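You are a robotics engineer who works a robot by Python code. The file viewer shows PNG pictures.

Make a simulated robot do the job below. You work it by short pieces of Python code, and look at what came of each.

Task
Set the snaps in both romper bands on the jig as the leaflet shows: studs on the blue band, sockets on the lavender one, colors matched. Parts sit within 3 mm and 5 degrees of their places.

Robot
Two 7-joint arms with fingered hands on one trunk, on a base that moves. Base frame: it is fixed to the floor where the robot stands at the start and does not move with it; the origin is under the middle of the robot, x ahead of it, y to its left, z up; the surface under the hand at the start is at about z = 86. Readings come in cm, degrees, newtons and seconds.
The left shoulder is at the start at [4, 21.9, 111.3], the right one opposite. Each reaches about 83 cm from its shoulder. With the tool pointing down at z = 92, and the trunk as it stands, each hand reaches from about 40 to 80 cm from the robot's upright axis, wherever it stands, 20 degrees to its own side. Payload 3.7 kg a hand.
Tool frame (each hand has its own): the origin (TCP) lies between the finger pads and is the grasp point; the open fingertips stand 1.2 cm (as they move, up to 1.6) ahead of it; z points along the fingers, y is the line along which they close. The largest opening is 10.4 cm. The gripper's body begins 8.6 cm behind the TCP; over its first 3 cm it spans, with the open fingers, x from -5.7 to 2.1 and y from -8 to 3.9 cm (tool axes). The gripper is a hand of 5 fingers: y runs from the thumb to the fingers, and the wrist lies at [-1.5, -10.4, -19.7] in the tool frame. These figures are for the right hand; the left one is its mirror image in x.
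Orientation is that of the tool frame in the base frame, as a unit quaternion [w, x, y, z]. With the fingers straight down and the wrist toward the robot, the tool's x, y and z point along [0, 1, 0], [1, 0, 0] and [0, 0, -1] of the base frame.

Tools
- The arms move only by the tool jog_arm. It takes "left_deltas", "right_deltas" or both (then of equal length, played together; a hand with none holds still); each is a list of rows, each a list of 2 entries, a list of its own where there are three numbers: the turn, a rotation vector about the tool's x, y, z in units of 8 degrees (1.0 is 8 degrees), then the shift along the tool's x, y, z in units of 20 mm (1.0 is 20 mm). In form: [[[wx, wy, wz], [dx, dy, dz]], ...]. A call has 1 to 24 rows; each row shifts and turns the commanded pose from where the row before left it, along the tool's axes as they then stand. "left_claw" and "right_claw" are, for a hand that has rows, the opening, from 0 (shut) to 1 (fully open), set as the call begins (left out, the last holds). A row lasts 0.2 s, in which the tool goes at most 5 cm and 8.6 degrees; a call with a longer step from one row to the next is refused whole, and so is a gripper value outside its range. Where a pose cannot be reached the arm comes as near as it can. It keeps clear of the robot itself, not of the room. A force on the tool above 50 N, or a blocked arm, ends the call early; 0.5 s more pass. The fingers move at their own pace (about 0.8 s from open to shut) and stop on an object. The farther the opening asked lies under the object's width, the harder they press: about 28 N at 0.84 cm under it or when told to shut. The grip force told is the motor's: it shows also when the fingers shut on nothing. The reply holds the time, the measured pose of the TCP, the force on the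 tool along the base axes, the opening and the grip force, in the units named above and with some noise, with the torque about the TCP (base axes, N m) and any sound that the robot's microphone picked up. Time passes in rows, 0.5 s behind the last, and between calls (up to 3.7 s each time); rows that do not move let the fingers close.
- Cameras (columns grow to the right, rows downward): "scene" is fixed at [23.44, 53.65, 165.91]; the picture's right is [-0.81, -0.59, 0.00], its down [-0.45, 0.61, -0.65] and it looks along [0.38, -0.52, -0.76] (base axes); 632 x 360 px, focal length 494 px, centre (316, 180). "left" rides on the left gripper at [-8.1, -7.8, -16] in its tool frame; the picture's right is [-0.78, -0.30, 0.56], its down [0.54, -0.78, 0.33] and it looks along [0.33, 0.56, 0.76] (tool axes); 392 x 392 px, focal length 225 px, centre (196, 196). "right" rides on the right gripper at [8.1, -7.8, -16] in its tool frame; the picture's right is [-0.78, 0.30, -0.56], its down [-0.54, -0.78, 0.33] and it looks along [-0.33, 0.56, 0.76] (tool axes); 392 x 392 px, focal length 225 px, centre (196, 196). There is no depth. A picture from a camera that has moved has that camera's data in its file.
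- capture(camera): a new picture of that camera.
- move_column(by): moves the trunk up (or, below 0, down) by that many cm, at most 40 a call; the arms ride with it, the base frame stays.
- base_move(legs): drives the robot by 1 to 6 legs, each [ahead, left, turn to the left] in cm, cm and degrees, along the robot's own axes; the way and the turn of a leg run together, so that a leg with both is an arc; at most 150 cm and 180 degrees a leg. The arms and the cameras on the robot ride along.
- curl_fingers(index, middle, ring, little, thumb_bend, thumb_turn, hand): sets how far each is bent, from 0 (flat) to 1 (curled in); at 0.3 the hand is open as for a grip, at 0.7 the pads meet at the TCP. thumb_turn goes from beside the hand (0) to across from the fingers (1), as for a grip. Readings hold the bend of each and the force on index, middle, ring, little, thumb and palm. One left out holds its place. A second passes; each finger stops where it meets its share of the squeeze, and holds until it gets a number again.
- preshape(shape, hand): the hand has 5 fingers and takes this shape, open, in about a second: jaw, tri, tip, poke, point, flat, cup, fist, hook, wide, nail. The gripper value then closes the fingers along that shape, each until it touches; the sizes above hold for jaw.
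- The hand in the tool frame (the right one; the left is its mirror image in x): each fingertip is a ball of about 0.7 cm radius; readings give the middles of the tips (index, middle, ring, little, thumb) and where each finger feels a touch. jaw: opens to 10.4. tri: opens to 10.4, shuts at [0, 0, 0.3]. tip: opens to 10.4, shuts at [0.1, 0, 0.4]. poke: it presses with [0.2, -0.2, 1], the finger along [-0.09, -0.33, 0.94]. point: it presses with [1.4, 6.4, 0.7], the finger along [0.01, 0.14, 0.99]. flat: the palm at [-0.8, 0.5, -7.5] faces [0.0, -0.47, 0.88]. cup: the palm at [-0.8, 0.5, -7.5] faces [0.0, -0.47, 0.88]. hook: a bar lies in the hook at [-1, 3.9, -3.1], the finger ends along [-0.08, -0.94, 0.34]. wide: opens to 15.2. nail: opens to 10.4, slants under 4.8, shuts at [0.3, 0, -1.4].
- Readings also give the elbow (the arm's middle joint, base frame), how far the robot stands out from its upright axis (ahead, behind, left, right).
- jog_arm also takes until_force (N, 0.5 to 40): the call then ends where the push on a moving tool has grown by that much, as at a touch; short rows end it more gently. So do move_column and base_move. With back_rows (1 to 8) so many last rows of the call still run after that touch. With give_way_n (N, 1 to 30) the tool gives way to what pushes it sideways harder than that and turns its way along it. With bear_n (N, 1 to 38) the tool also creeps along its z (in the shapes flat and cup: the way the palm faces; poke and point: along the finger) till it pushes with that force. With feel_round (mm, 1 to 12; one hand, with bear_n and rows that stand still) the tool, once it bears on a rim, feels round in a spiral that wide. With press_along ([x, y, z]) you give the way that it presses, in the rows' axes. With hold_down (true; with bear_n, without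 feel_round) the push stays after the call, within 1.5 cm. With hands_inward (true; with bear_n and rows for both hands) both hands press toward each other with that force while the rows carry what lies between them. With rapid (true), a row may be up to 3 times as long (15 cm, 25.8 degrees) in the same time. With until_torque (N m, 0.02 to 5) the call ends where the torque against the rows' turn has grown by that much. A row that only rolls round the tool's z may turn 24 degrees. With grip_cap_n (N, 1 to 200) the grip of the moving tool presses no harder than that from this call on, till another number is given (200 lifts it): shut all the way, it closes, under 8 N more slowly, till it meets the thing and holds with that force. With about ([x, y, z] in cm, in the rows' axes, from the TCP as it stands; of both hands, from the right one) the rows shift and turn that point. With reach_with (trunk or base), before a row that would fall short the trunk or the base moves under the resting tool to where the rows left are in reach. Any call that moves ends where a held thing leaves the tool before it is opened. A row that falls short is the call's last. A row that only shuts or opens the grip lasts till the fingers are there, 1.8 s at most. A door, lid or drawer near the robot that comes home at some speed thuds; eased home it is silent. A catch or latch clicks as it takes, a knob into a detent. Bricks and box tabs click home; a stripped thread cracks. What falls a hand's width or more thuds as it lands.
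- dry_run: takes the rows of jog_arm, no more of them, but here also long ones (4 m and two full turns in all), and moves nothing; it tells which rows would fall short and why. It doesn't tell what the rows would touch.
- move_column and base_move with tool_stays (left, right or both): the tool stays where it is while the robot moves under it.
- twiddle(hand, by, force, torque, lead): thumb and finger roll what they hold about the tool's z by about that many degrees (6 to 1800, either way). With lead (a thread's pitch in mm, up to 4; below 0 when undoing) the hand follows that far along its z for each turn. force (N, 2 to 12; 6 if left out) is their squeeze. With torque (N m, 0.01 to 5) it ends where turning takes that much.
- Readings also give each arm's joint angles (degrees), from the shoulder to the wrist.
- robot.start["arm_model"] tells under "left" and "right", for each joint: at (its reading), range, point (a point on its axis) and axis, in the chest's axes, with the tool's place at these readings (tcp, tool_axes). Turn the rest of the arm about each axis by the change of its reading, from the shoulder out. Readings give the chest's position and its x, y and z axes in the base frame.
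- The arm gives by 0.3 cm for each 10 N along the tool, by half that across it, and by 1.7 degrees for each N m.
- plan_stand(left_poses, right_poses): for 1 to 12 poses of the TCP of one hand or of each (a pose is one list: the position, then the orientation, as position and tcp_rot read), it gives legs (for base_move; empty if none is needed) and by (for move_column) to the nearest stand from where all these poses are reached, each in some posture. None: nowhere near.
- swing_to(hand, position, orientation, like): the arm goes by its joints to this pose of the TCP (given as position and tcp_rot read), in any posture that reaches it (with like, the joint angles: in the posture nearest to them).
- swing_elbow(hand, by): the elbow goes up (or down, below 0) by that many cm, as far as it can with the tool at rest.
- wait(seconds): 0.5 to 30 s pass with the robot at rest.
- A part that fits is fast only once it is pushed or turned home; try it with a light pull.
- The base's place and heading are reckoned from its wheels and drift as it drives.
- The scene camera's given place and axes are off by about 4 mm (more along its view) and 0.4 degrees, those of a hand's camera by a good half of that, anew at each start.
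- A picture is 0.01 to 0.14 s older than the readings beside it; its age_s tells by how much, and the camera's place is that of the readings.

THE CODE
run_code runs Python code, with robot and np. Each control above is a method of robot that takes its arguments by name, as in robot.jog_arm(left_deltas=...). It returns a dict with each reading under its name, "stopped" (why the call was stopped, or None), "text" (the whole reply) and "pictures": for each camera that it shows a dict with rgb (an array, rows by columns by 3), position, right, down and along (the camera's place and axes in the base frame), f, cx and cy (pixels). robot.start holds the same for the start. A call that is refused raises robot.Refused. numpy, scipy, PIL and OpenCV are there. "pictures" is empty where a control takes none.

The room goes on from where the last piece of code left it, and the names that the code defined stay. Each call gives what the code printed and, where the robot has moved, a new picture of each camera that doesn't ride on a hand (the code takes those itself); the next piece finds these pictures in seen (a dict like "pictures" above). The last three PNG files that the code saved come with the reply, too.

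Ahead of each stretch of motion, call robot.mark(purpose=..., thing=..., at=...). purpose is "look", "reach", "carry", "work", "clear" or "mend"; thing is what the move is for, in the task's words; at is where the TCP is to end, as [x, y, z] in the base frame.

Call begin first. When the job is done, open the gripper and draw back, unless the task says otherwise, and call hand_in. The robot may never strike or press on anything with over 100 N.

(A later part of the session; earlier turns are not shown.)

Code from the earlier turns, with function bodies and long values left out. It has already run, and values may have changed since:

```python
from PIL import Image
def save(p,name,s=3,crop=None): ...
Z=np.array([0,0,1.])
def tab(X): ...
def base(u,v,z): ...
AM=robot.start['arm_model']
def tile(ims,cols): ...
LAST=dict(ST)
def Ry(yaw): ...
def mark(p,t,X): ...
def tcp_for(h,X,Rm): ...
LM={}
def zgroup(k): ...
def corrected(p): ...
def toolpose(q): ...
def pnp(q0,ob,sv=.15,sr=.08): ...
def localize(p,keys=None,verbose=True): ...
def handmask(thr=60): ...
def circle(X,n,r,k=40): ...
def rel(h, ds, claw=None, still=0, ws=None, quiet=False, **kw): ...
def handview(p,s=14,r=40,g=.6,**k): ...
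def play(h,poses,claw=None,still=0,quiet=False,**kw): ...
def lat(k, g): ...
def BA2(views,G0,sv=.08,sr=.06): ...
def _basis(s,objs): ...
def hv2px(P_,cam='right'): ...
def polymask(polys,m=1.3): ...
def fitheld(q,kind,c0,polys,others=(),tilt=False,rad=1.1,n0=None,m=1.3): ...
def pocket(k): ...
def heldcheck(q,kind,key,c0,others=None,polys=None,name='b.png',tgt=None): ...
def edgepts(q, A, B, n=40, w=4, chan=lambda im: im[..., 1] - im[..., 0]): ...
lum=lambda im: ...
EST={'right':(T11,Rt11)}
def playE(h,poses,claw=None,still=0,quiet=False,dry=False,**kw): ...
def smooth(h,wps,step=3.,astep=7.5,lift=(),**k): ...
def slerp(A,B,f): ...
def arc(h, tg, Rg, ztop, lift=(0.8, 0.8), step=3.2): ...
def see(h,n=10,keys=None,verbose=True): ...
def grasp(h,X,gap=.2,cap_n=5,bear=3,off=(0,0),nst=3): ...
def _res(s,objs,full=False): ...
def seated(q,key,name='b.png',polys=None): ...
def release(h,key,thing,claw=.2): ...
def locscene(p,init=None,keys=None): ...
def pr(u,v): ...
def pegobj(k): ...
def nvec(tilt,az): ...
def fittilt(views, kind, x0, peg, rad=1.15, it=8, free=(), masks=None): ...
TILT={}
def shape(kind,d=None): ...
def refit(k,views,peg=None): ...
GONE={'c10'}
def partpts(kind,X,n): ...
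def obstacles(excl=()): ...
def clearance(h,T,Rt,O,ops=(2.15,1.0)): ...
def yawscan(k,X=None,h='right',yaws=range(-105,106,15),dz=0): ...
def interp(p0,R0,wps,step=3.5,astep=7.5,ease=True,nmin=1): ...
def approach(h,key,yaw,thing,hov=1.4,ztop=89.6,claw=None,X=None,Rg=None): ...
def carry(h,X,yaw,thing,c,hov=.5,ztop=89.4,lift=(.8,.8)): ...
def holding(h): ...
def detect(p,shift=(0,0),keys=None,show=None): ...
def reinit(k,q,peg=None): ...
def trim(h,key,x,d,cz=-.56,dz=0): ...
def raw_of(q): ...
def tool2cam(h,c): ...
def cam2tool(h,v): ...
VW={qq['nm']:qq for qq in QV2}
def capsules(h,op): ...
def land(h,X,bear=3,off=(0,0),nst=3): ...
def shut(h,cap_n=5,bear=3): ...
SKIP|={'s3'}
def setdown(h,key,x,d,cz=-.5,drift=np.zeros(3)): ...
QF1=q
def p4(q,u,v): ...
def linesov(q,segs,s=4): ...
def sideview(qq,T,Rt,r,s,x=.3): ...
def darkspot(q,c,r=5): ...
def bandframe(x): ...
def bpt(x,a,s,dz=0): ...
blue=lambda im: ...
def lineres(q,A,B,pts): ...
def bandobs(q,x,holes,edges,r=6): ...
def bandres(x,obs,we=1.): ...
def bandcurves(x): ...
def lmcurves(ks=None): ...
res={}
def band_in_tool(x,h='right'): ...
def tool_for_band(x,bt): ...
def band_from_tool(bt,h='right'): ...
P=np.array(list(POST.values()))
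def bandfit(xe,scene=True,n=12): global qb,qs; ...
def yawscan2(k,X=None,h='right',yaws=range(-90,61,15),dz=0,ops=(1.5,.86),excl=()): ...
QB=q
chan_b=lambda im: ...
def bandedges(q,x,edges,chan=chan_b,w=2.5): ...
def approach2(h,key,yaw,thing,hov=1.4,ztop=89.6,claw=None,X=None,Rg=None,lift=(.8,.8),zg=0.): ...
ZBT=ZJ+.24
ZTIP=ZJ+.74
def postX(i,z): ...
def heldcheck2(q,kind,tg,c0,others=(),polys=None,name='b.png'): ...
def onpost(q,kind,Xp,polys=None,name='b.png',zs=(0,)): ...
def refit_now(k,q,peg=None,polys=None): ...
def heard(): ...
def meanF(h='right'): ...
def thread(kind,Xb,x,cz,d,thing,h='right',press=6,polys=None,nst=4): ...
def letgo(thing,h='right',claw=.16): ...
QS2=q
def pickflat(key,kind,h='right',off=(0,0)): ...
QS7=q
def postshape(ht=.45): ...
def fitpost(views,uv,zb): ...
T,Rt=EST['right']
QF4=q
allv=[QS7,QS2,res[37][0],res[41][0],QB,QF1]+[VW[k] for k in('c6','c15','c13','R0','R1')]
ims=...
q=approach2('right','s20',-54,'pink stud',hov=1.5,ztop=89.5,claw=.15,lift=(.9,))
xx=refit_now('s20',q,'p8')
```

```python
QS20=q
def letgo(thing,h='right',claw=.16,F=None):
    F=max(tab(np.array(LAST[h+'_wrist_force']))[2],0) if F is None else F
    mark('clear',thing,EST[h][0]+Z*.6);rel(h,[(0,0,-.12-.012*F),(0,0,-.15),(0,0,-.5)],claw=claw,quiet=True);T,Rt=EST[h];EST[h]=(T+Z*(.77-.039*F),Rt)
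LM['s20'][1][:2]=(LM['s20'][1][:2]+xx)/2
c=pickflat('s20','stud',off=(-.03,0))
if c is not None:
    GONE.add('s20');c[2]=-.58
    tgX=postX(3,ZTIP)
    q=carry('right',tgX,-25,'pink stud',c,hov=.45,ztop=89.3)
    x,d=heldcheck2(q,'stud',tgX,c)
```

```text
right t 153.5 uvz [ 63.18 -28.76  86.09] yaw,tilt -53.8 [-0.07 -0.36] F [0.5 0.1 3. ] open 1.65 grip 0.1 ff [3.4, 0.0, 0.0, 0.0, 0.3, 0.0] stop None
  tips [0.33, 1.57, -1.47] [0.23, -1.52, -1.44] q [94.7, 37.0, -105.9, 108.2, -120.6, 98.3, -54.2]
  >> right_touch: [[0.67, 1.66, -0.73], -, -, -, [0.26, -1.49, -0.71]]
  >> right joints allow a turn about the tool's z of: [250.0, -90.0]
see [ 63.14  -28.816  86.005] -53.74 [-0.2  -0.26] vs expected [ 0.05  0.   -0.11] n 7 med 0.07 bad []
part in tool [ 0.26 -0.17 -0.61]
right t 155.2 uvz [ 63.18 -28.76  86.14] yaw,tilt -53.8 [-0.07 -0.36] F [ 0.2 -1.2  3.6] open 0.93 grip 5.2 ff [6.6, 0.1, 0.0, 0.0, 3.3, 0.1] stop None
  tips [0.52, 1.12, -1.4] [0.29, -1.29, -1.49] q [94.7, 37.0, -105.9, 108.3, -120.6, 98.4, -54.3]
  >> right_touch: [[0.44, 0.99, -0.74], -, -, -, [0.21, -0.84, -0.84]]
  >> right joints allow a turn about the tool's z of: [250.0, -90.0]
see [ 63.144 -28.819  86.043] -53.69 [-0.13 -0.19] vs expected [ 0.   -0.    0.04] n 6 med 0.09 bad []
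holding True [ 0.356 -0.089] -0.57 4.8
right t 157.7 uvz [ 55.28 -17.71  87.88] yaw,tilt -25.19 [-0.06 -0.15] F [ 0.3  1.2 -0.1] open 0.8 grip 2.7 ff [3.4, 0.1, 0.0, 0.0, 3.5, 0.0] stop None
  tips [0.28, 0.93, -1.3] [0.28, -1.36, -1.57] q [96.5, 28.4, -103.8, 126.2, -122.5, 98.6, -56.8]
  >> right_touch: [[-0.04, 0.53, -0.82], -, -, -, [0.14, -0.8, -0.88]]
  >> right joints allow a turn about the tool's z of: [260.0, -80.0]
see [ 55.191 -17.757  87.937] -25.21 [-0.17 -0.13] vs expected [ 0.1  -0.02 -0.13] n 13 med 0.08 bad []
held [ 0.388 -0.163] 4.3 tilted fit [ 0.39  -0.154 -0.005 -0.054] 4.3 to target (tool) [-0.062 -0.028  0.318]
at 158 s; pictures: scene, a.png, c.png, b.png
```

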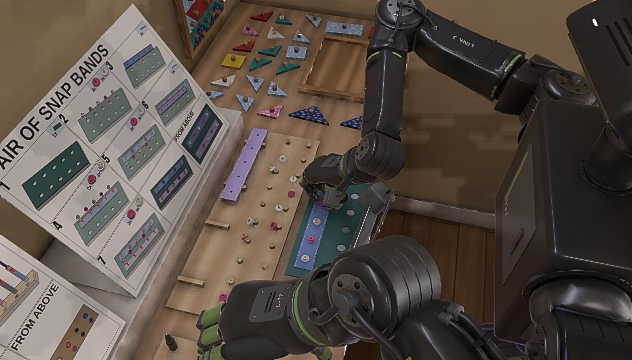

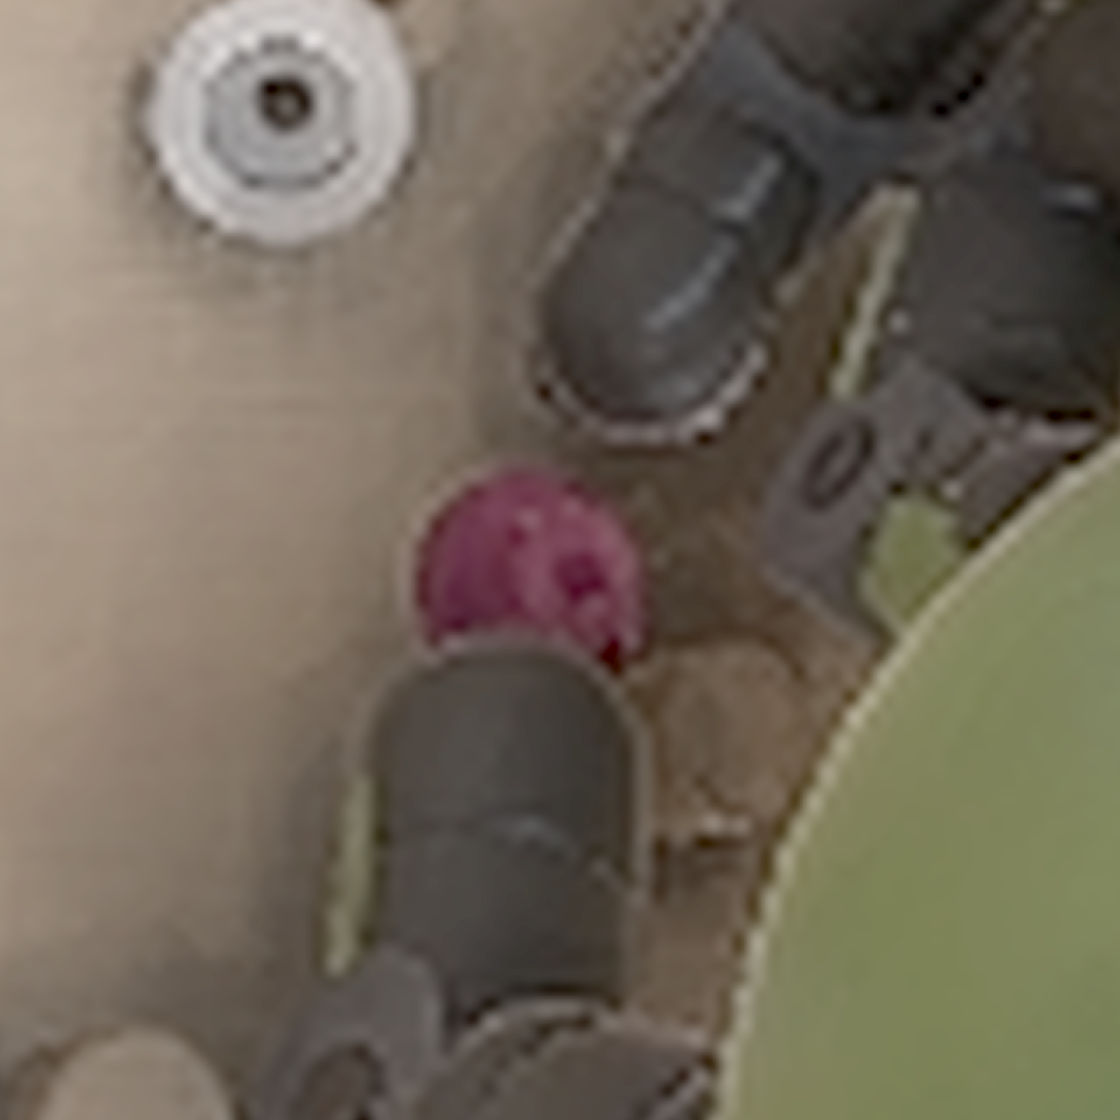

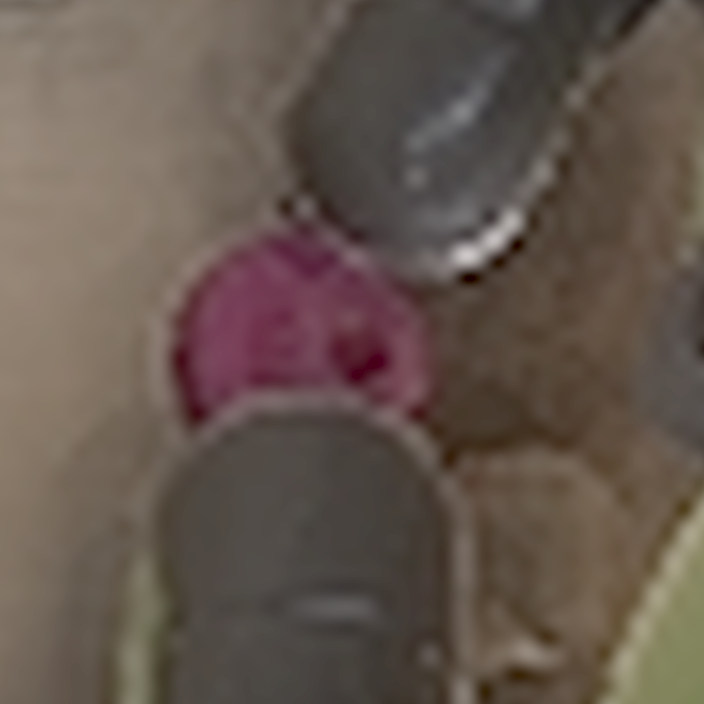

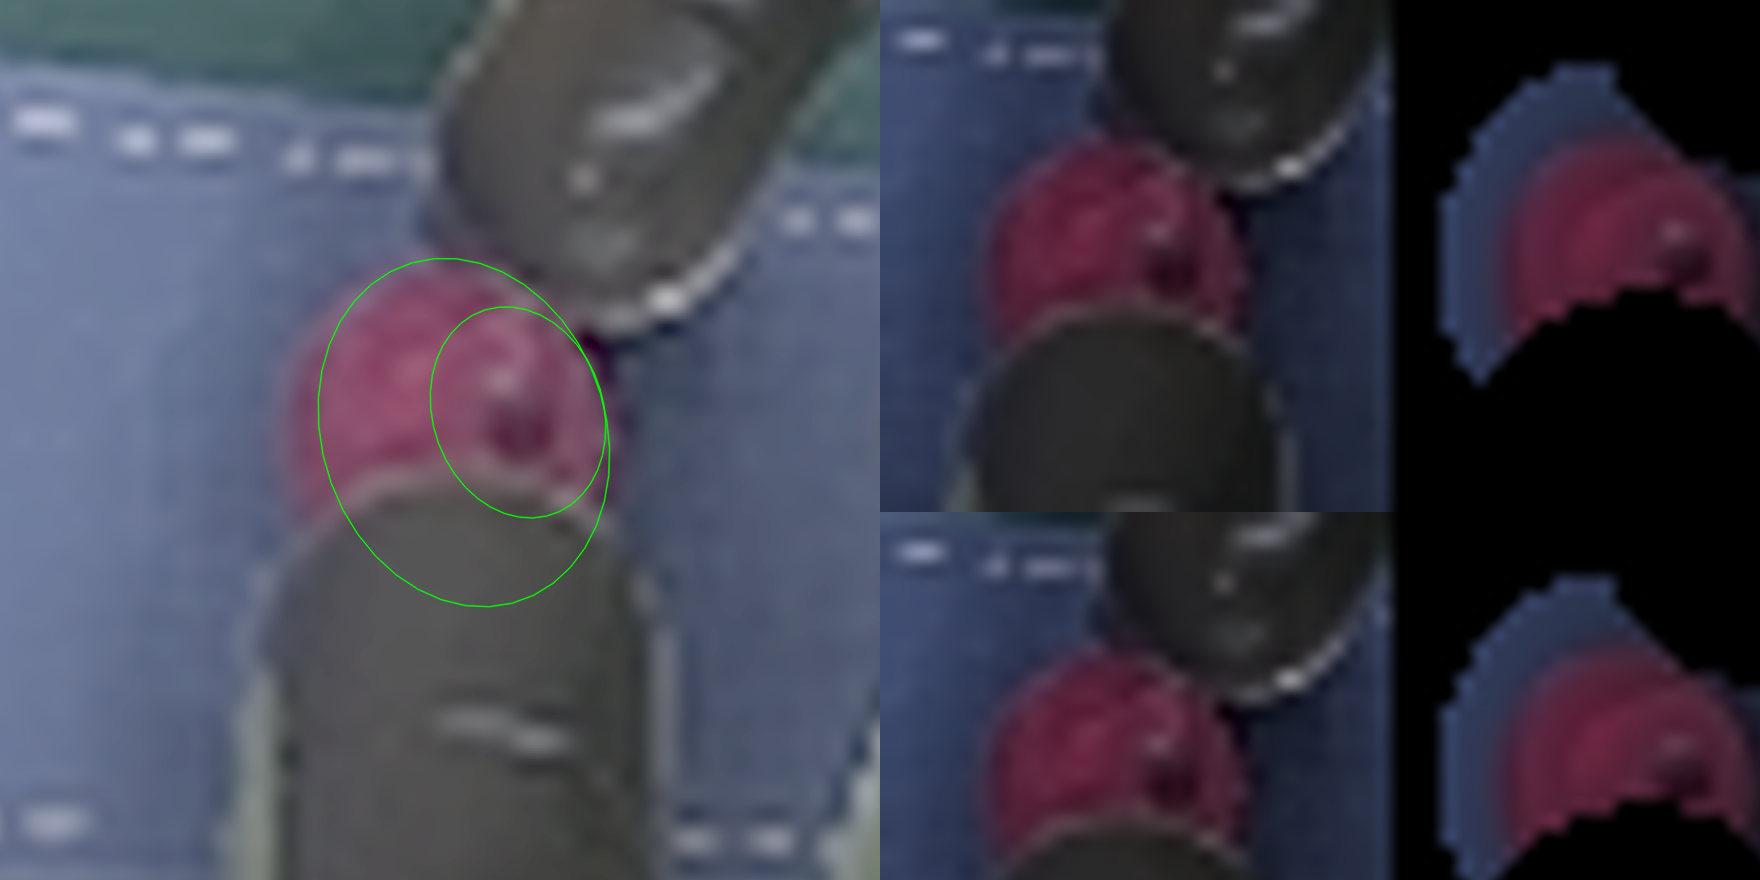

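```python
x,d=thread('stud',postX(3,ZBT),x,-.58,np.array([-.055,-.02,.2]),'pink stud',nst=5,press=9)
```

```text
right t 159.1 uvz [ 55.22 -17.73  87.39] yaw,tilt -25.19 [-0.06 -0.15] F [ 0.5 -0.2  0.4] open 0.91 grip 3.1 ff [2.6, 0.0, 0.1, 0.0, 2.6, 0.1] stop None
  tips [0.29, 1.13, -1.39] [0.28, -1.36, -1.57] q [95.9, 28.4, -104.4, 126.2, -123.3, 98.4, -56.4]
  >> right_touch: [[0.0, 0.47, -0.77], -, -, -, [0.03, -0.81, -0.79]]
  >> right joints allow a turn about the tool's z of: [260.0, -80.0]
[-0.07  0.1  -0.08]
see [ 55.141 -17.79   87.353] -25.24 [-0.17 -0.12] vs expected [-0.05 -0.03 -0.58] n 13 med 0.08 bad []
bottom over band 0.236
right t 160.4 uvz [ 55.26 -17.74  87.19] yaw,tilt -25.26 [0.21 0.08] F [-0.4 -0.4  7.8] open 1.01 grip 5.1 ff [8.4, 0.0, 0.0, 0.0, 7.5, 0.0] stop None
  tips [0.48, 1.09, -1.39] [0.24, -1.3, -1.58] q [95.5, 28.4, -104.7, 126.2, -124.2, 98.2, -56.1]
  >> right_touch: [[0.25, 0.67, -0.68], -, -, -, [0.28, -0.7, -0.93]]
  >> right joints allow a turn about the tool's z of: [260.0, -80.0]
  >> heard: snap
[-0.5  -0.73  6.65]
see [ 55.179 -17.772  87.124] -25.29 [0.18 0.  ] vs expected [ 0.04  0.02 -0.23] n 13 med 0.08 bad []
bottom over band 0.007 ['heard: snap']
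at 160 s; pictures: scene, b.png
```

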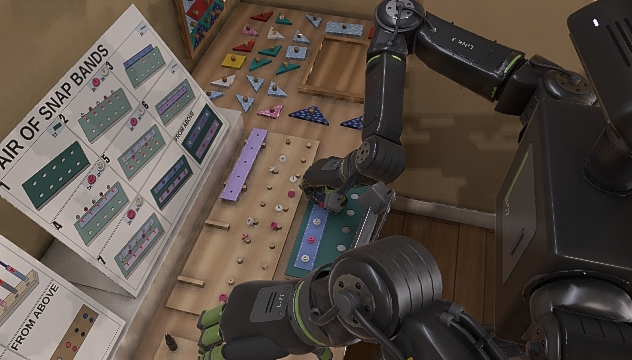

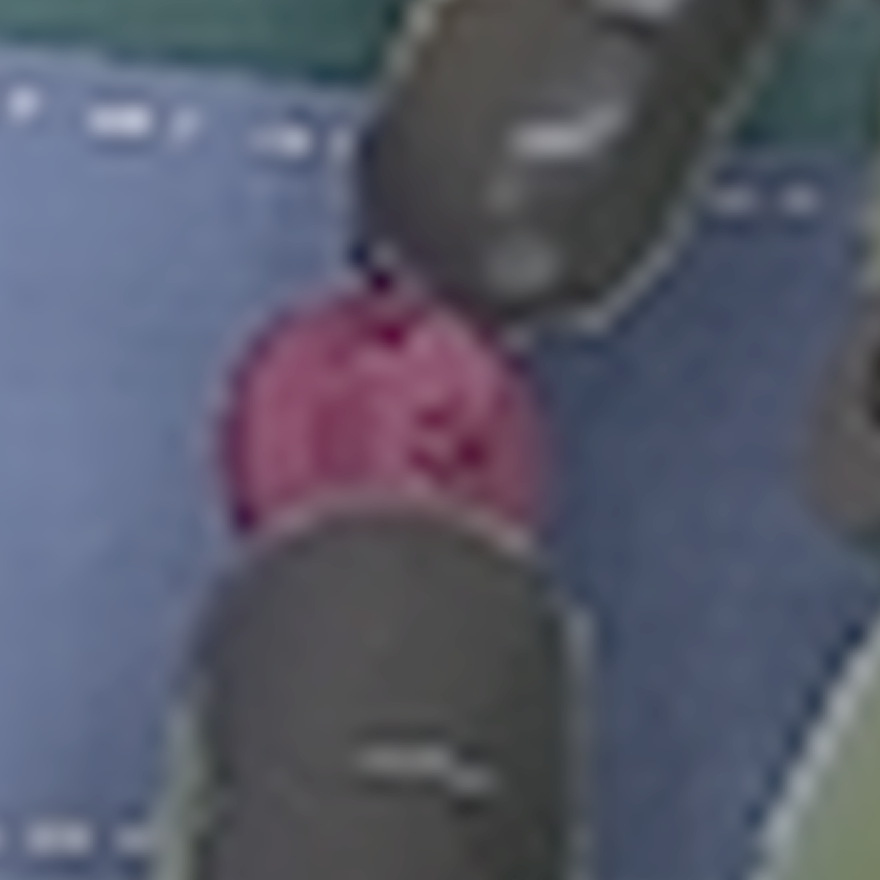

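```python
QF3=q
refit('c19',[QS7,QS20],peg='p7')
for k in('c19','c17'): yawscan2(k,ops=(1.7,.95),yaws=range(-100,51,10))
for i in range(5):
    X=base(*LM[f'N{i}'][1])
    print(i,[(y,playE('right',arc('right',tcp_for('right',X,Ry(y)),Ry(y),89.4),dry=True)[:12]) for y in(-45,-20,0,20)])
ims=[];allv=[QS20]+allv
for k in('c8','k9','c18'):
    kind,x0,peg=TILT[k];x_,e,v=fittilt(allv,kind,x0,peg);print(k,x0.round(2),x_.round(2),round(e,1),len(v));TILT[k][1]=x_;ims+=(v+[v[0]*0]*4)[:4]
save(tile(ims,4),'a.png',1)
```

```text
c19 [ 62.78 -23.39] [ 62.76 -23.38] 6.0 2
c19  -100:-0.62(p7) -90:-0.43(c18) -80:-0.63(c18) -70:-0.39(c18) -60:0.03(p6) -50:0.39 -40:0.57 -30:0.40 -20:0.15(q7) -10:0.13(q7) 0:-0.04(p7) 10:-0.24(p7) 20:-0.43(p7) 30:-0.61(p7) 40:-0.68(p7) 50:-0.68(p7)
c17  -100:-0.09(c18) -90:-0.45(k16) -80:-0.29(k16) -70:-0.05(p4) -60:0.17(p5) -50:-0.03(p5) -40:-0.23(p5) -30:-0.43(p5) -20:-0.62(p5) -10:-0.66(p5) 0:-0.68(p5) 10:-0.68(p5) 20:-0.65(p5) 30:-0.64(p5) 40:-0.46(p5) 50:-0.25(p5)
0 [(-45, 'every row is'), (-20, 'every row is'), (0, 'every row is'), (20, 'every row is')]
1 [(-45, 'every row is'), (-20, 'every row is'), (0, 'every row is'), (20, 'every row is')]
2 [(-45, 'every row is'), (-20, 'every row is'), (0, 'every row is'), (20, 'every row is')]
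3 [(-45, 'every row is'), (-20, 'every row is'), (0, 'every row is'), (20, 'every row is')]
4 [(-45, 'every row is'), (-20, 'every row is'), (0, 'right hand w'), (20, 'every row is')]
c8 [ 67.72 -24.76   0.47  45.72 -10.89] [ 67.73 -24.73   0.43  45.83 -14.95] 6.3 3
k9 [ 66.47 -28.28   0.47  43.77 111.72] [ 66.5  -28.3    0.41  45.34 111.36] 6.6 4
c18 [ 61.98 -19.24   0.54  56.41 101.99] [ 61.97 -19.23   0.55  56.   101.22] 4.8 4
at 160 s; pictures: scene, a.png
```

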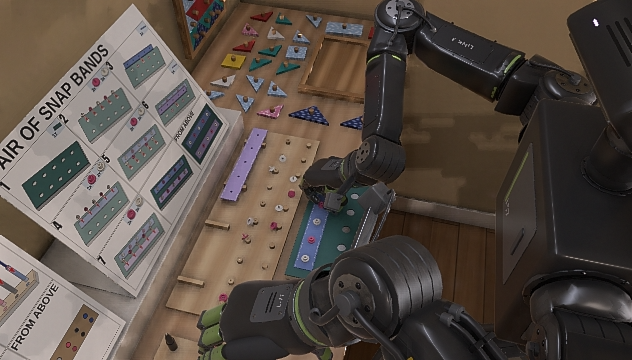

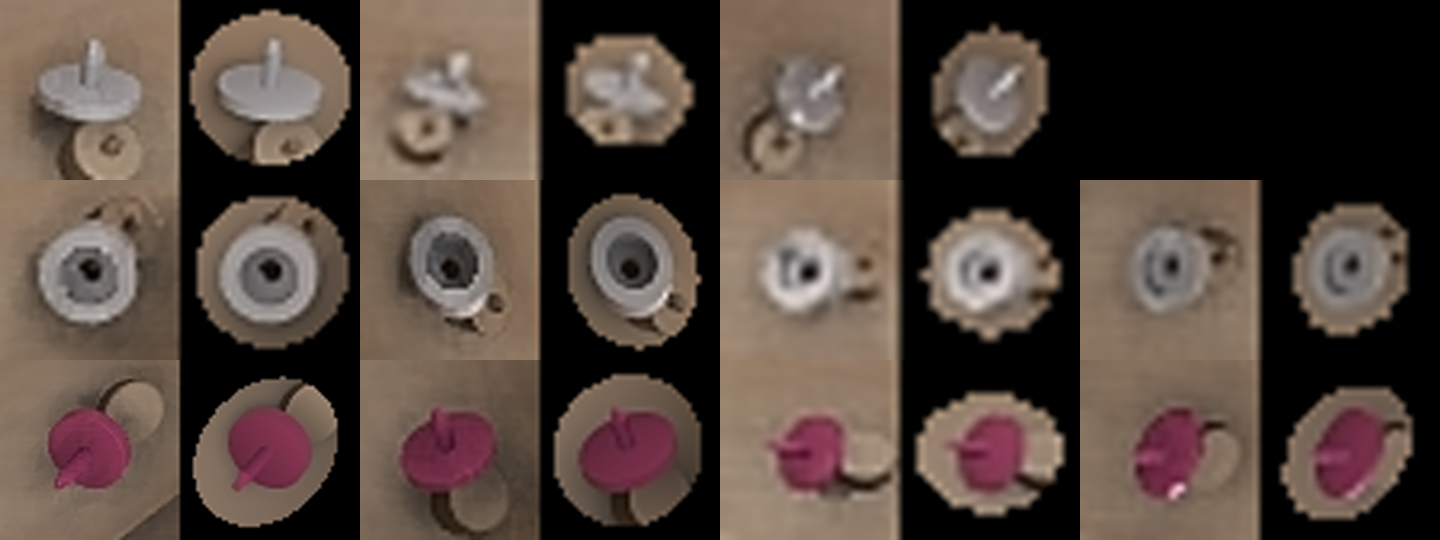

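```python
X=base(*LM['N4'][1])
print(playE('right',arc('right',tcp_for('right',X,Ry(0)),Ry(0),89.4),dry=True))
print(AM['right'] if isinstance(AM,dict) else type(AM))
letgo('pink stud',claw=.17)
q=approach2('right','c19',-39,'white cap',hov=1.5,ztop=89.3,claw=.165,lift=(.8,))
xx=refit_now('c19',q,'p7')
```

```text
right hand would fall short: row 7 (row 7: joint 4 at its end (1 is at the shoulder); short by 0.6 cm and 1.0 degrees; the last pose is in reach with the trunk moved by 5.0 cm; with reach_with the robot looks for a place from which the rows are in reach)
right fingertips at the last pose, as now bent (base frame): [[54.9, -1.2, 88.0], [54.1, -2.8, 92.2], [54.5, -4.5, 92.9], [54.9, -5.6, 93.4], [52.7, -2.2, 88.2]]
{'at': [98.28, 20.34, -61.97, 74.59, -120.58, 97.78, -134.59], 'range': [[-66.0, 170.0], [-23.0, 147.0], [-147.0, 147.0], [2.0, 144.0], [-164.0, 164.0], [-115.0, 115.0], [-172.0, 172.0]], 'point': [[3.82, -15.18, 0.05], [3.82, -22.03, 0.04], [12.65, -25.34, 1.34], [33.72, -31.41, 5.38], [39.82, -25.92, 10.32], [49.24, -11.88, 20.84], [52.55, -11.87, 16.45]], 'axis': [[0.0, -1.0, -0.0011], [0.1456, 0.0011, -0.9893], [0.9276, -0.3478, 0.1362], [-0.2902, -0.4415, 0.849], [0.4731, 0.705, 0.5283], [-0.5685, 0.7024, -0.4283], [0.6028, 0.0014, -0.7979]], 'slides': [False, False, False, False, False, False, False], 'tcp': [59.71, -10.34, 1.13], 'tool_axes': [[-0.0004, 1.0, 0.0015], [1.0, 0.0004, 0.0013], [0.0013, 0.0015, -1.0]]}
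right t 163.2 uvz [ 62.67 -23.51  87.71] yaw,tilt -38.69 [-0.36  0.02] F [-0.2 -0.6 -0.3] open 1.73 grip 0.1 ff [0.1, 0.0, 0.0, 0.1, 0.1, 0.0] stop None
  tips [0.3, 1.57, -1.36] [0.3, -1.53, -1.54] q [96.1, 33.5, -104.2, 111.6, -121.9, 95.4, -62.0]
  >> right joints allow a turn about the tool's z of: [260.0, -80.0]
see [ 62.697 -23.603  87.613] -38.83 [-0.26  0.01] vs expected [-0.01  0.08  0.  ] n 9 med 0.09 bad []
part in tool [ 0.22 -0.08  1.  ]
c19 [ 62.76 -23.38] now [ 62.77 -23.41] 5.9
at 163 s; pictures: scene, a.png
```

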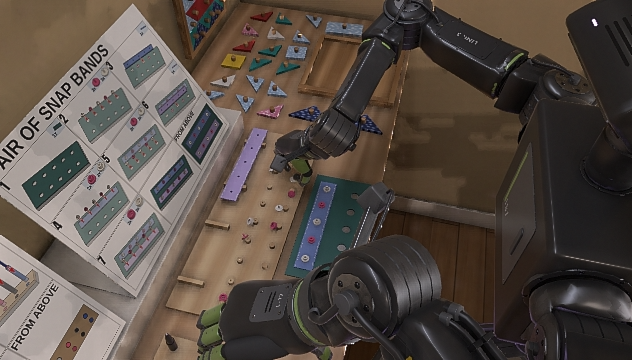

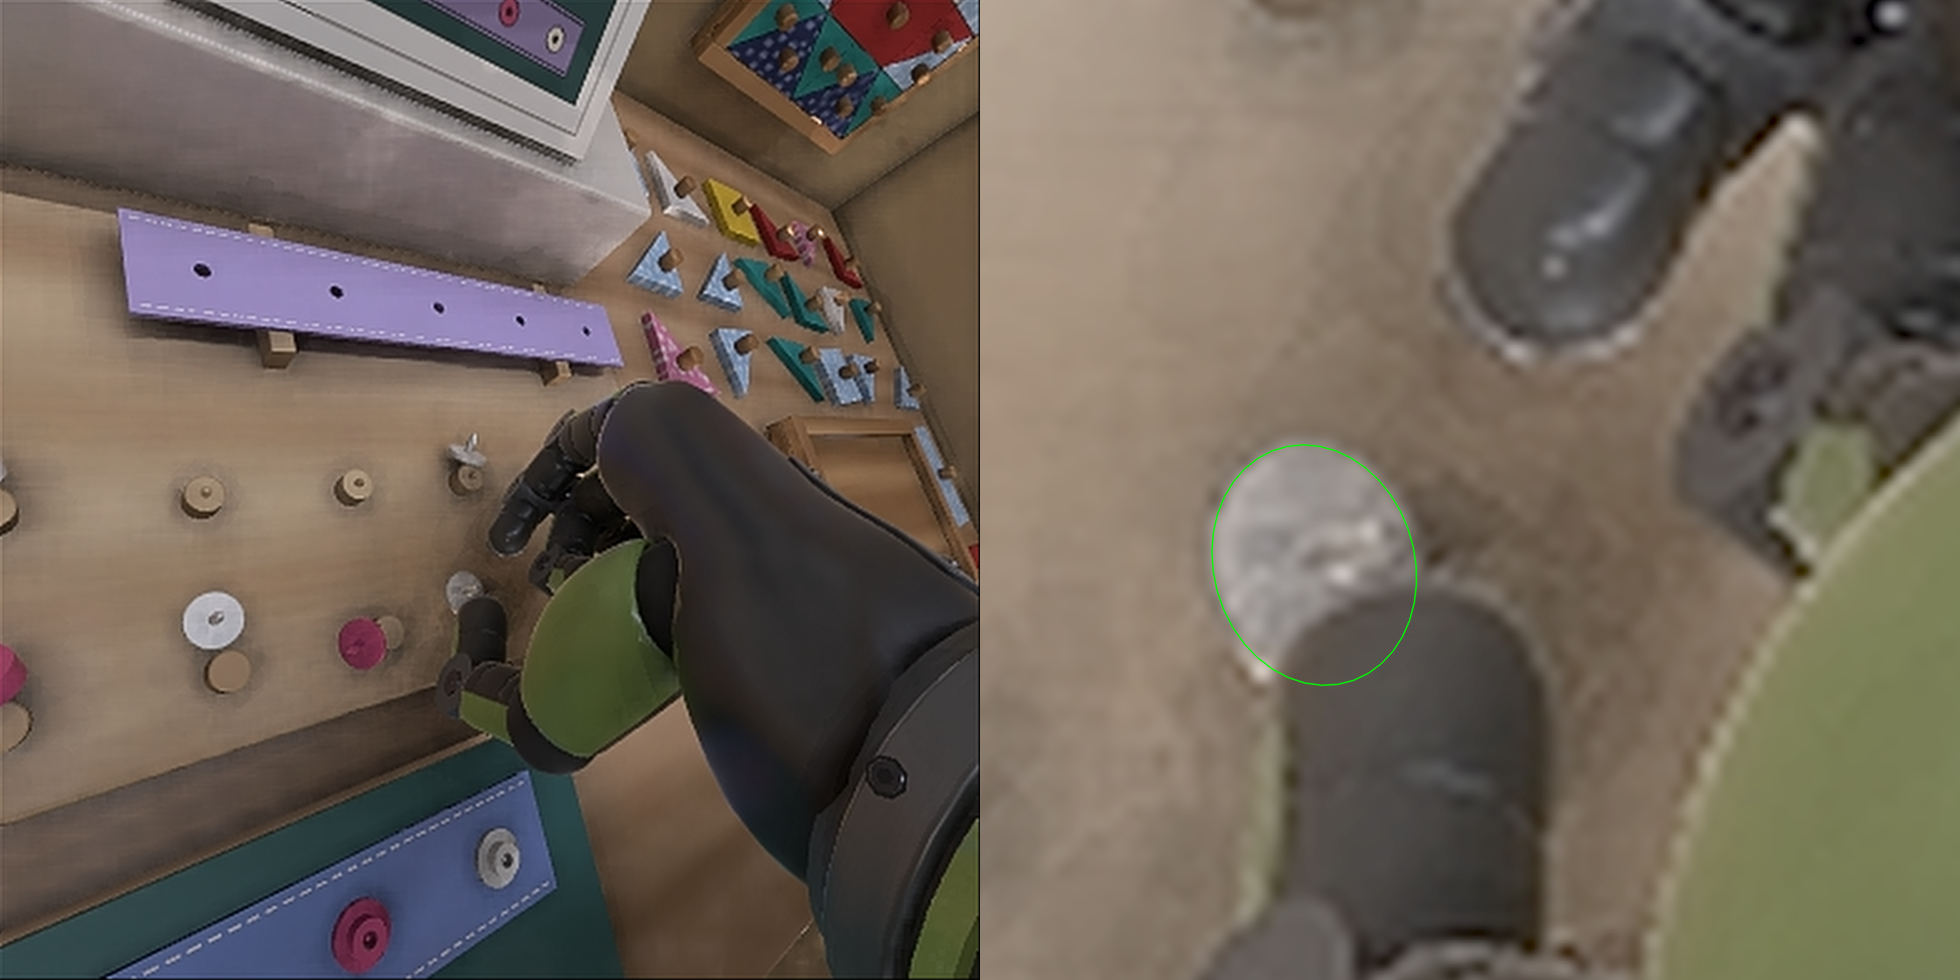

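```python
QC19=q
for i,vs in enumerate(([QS2,QF4,QF3],[QS2,QF4,QF3],[QF4,QF3],[QC19],[QC19])):
    LM[f'S{i}']=['stud',np.array([*P[i],ZBT+.03])];refit(f'S{i}',vs)
LM['c19'][1][:2]=(LM['c19'][1][:2]*2+xx)/3
c=pickflat('c19','cap')
if c is not None:
    GONE.add('c19');c[2]=-.56
    key='N4';SKIP.add(key)
    q=carry('right',base(*LM[key][1]),-39,'white cap',c,hov=.6,ztop=89.5)
    x,d=heldcheck(q,'cap',key,c)
```

```text
S0 [55.25 -4.73] [55.34 -4.72] 4.8 1
S1 [55.25 -9.  ] [55.24 -8.93] 5.0 3
S2 [ 55.22 -13.17] [ 55.26 -13.2 ] 5.9 2
S3 [ 55.16 -17.38] [ 55.22 -17.4 ] 4.3 1
S4 [ 55.13 -21.56] [ 55.13 -21.6 ] 4.8 1
right t 164.4 uvz [ 62.82 -23.69  85.99] yaw,tilt -38.95 [-0.08 -0.14] F [-0.6 -1.5  3.8] open 1.71 grip 0.1 ff [4.1, 0.0, 0.0, 0.0, 0.1, 0.0] stop None
  tips [0.3, 1.57, -1.36] [0.3, -1.53, -1.54] q [94.3, 33.3, -105.3, 111.1, -124.0, 94.3, -61.1]
  >> right_touch: [[0.59, 1.59, -0.71], -, -, -, -]
  >> right joints allow a turn about the tool's z of: [260.0, -80.0]
see [ 62.765 -23.711  86.009] -38.86 [-0.08 -0.02] vs expected [ 0.06 -0.02 -0.1 ] n 10 med 0.09 bad []
part in tool [ 0.25 -0.2  -0.6 ]
right t 166.0 uvz [ 62.8  -23.64  85.97] yaw,tilt -38.85 [-0.08 -0.14] F [-1.3 -0.5  4.6] open 1.09 grip 5.2 ff [6.2, 0.1, 0.0, 0.0, 5.2, 0.0] stop None
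  tips [0.33, 1.21, -1.52] [0.3, -1.28, -1.5] q [94.3, 33.3, -105.3, 111.2, -124.0, 94.2, -61.1]
  >> right_touch: [[0.32, 0.99, -0.93], -, -, -, [0.17, -0.81, -0.82]]
  >> right joints allow a turn about the tool's z of: [260.0, -80.0]
see [ 62.744 -23.665  85.985] -38.78 [-0.09  0.05] vs expected [-0.02  0.05 -0.02] n 10 med 0.12 bad []
holding True [ 0.249 -0.1  ] -0.628 5.7
right t 168.2 uvz [ 49.18 -21.69  87.45] yaw,tilt -38.85 [-0.22 -0.06] F [ 0.2  0.  -0.2] open 1.06 grip 4.9 ff [2.6, 0.1, 0.0, 0.0, 3.4, 0.1] stop None
  tips [0.29, 1.21, -1.38] [0.3, -1.28, -1.5] q [103.8, 28.4, -113.1, 137.0, -113.8, 101.0, -32.9]
  >> right_touch: [[0.04, 0.58, -0.86], -, -, -, [0.24, -0.84, -0.87]]
  >> right joints allow a turn about the tool's z of: [250.0, -20.0]
see [ 49.18  -21.836  87.372] -38.81 [-0.29 -0.03] vs expected [-0.09 -0.06 -0.12] n 16 med 0.13 bad []
held [ 0.217 -0.051] 5.1 tilted fit [ 0.221 -0.057  0.102  0.04 ] 4.7 to target (tool) [ 0.13  -0.018  0.474]
at 168 s; pictures: scene, a.png, c.png, b.png
```

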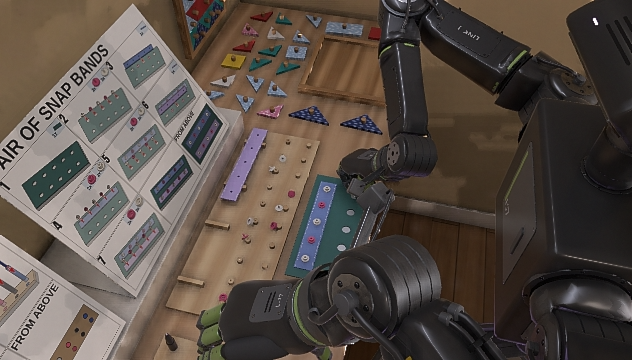

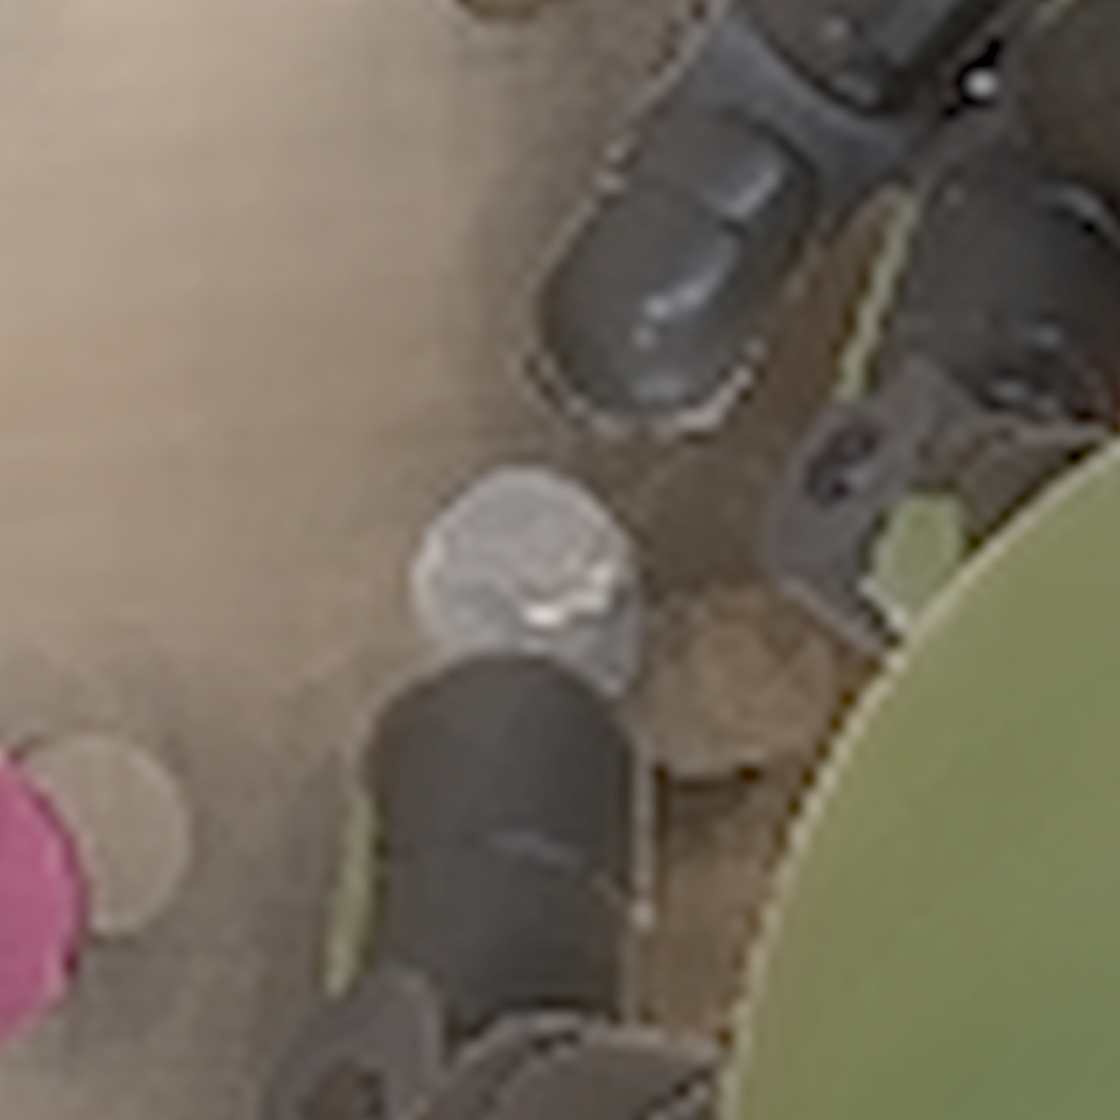

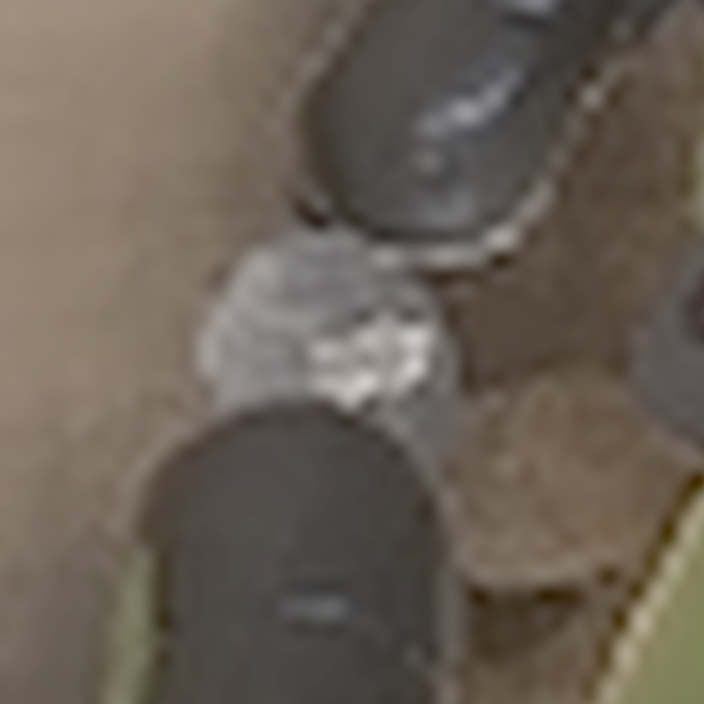

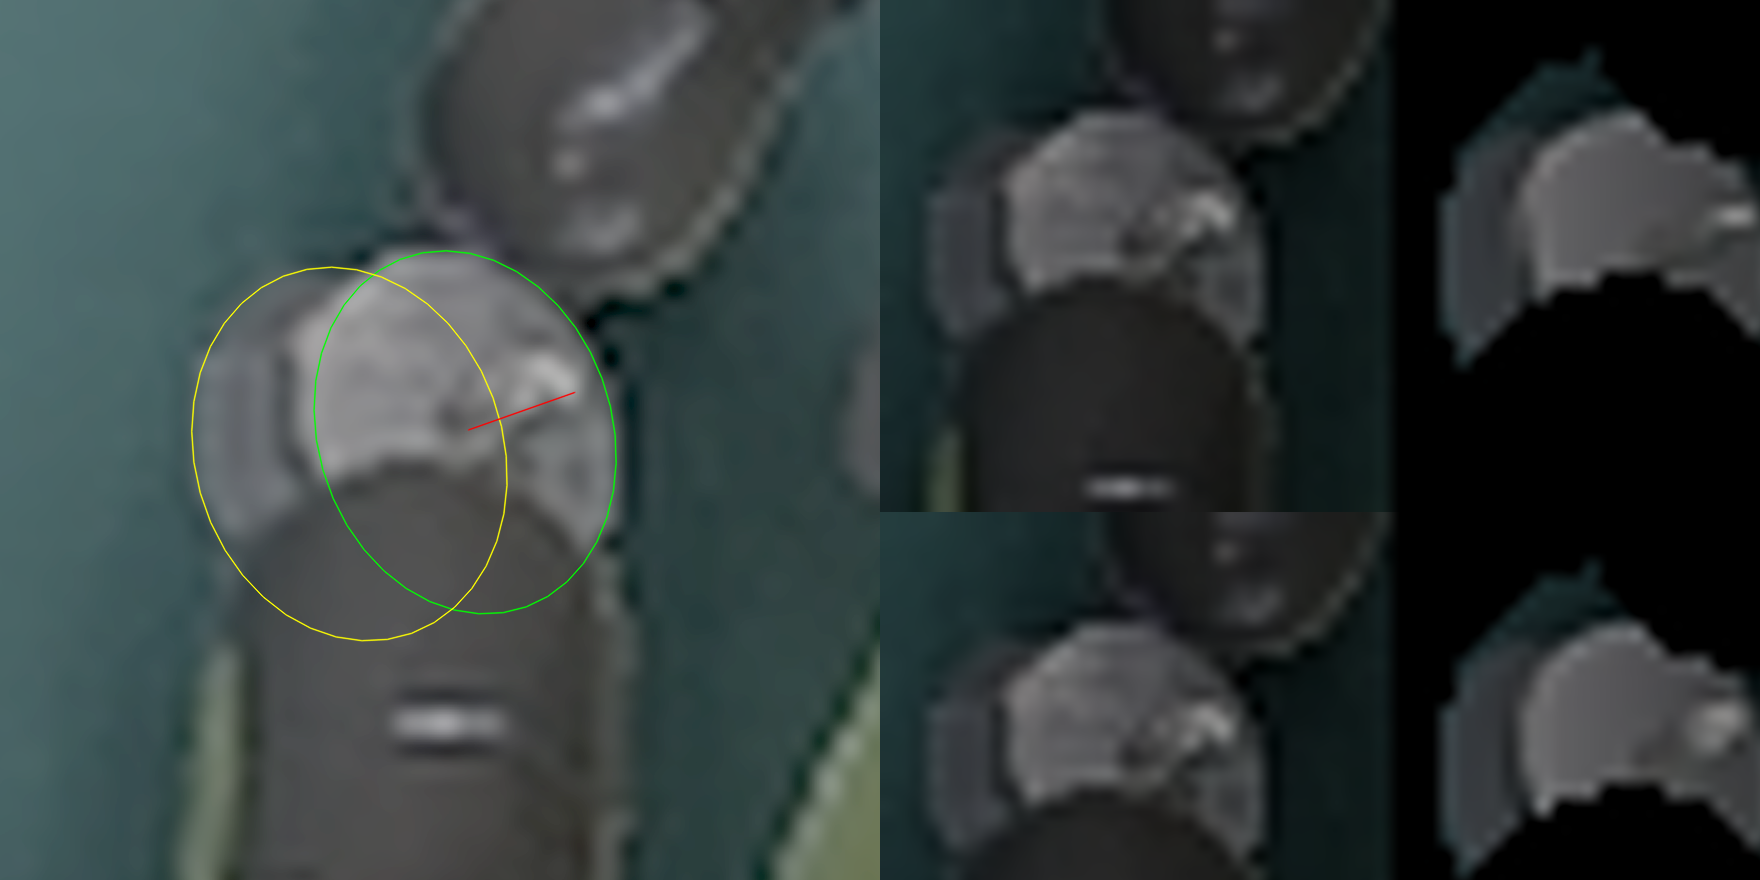

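```python
x,d=setdown('right',key,x,d,cz=-.56,drift=np.array([.07,.02,0]))
```

```text
right t 169.2 uvz [ 49.32 -21.65  87.01] yaw,tilt -38.85 [-0.11 -0.03] F [-0.2  0.4  0.3] open 1.07 grip 5.4 ff [4.2, 0.1, 0.1, 0.0, 3.9, 0.1] stop None
  tips [0.25, 1.07, -1.48] [0.3, -1.28, -1.5] q [103.2, 28.0, -113.5, 136.7, -114.5, 100.8, -32.6]
  >> right_touch: [[0.23, 0.85, -0.84], -, -, -, [0.21, -0.79, -0.89]]
  >> right joints allow a turn about the tool's z of: [250.0, -30.0]
see [ 49.228 -21.717  86.929] -38.78 [-0.21  0.01] vs expected [ 0.05  0.12 -0.44] n 16 med 0.12 bad []
jig top in tool -0.5283187357887016
held [ 0.205 -0.048] 4.5 tilted fit [ 0.207 -0.066  0.063  0.023] 4.5 to target (tool) [0.018 0.015 0.031]
at 169 s; pictures: scene, b.png
```

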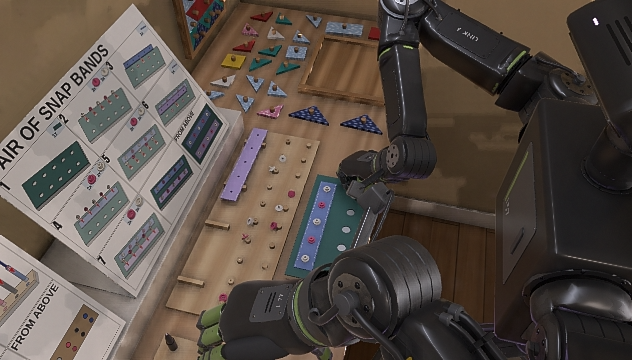

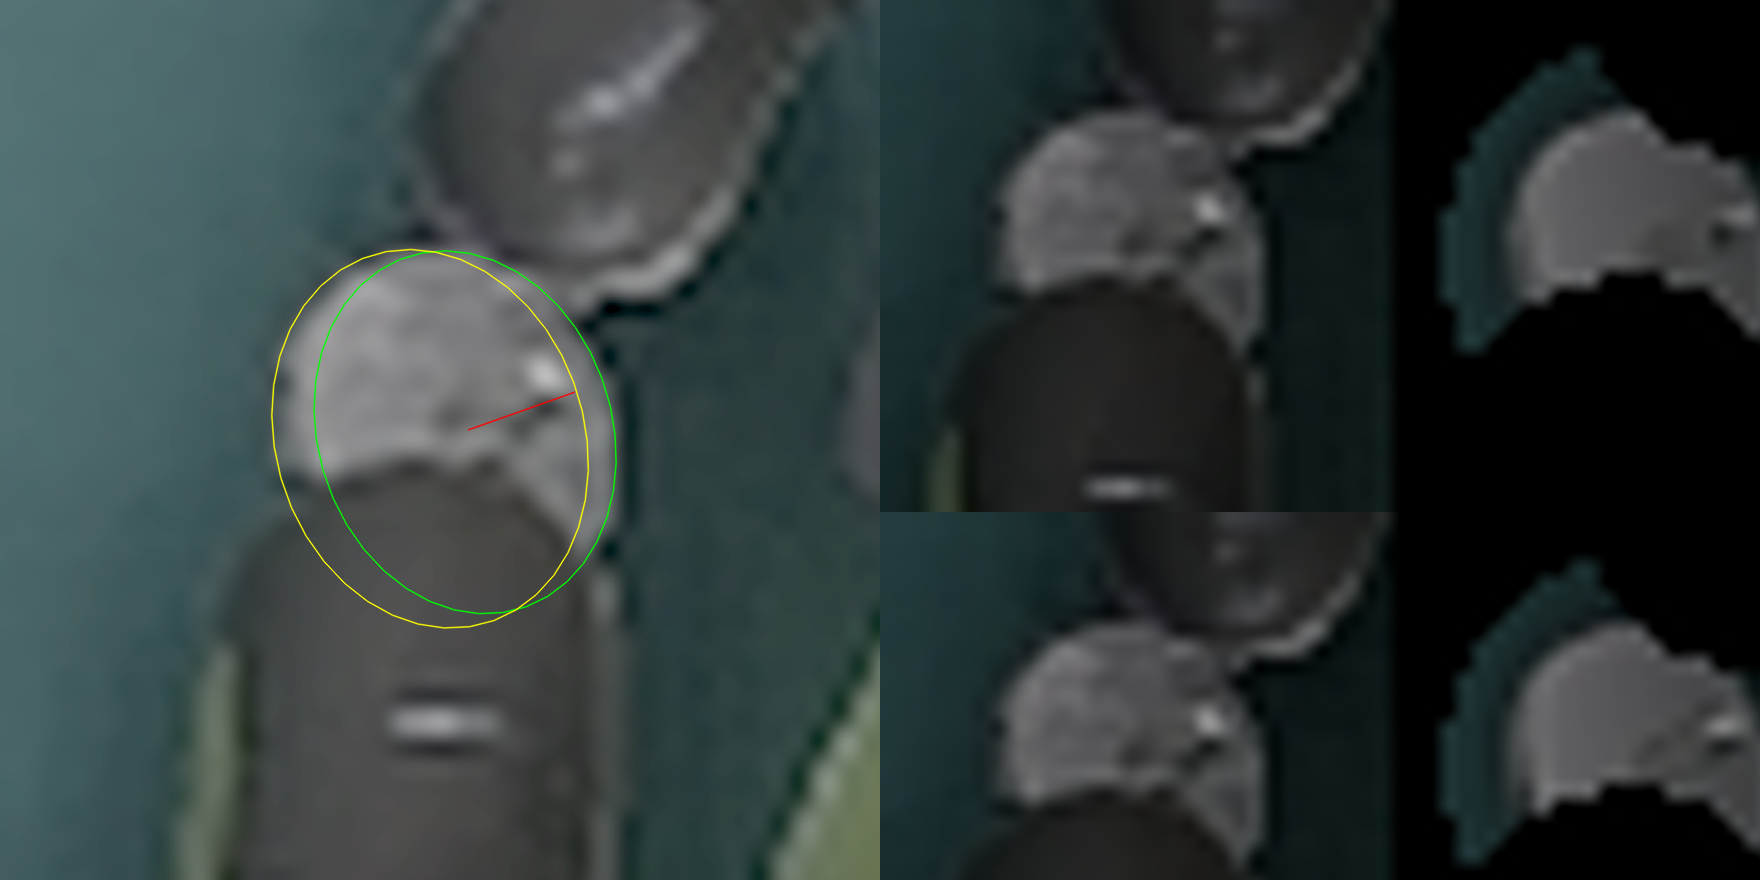

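```python
q=release('right',key,'white cap',claw=.17)
```

```text
right t 170.2 uvz [ 49.31 -21.69  86.99] yaw,tilt -38.85 [-0.22 -0.06] F [-0.2  0.4  1.3] open 1.77 grip 0.1 ff [0.2, 0.1, 0.0, 0.0, 0.3, 0.0] stop None
  tips [0.32, 1.39, -1.49] [0.27, -1.62, -1.48] q [103.2, 28.1, -113.6, 136.7, -114.5, 100.8, -32.6]
  >> right_touch: [-, -, -, -, [0.33, -1.63, -0.62]]
  >> right joints allow a turn about the tool's z of: [250.0, -30.0]
see [ 49.212 -21.745  86.904] -38.81 [-0.24 -0.  ] vs expected [-0.02 -0.03 -0.03] n 16 med 0.11 bad []
N4 seated fit uv offset [-0.014  0.029] 5.5
at 170 s; pictures: scene, b.png
```

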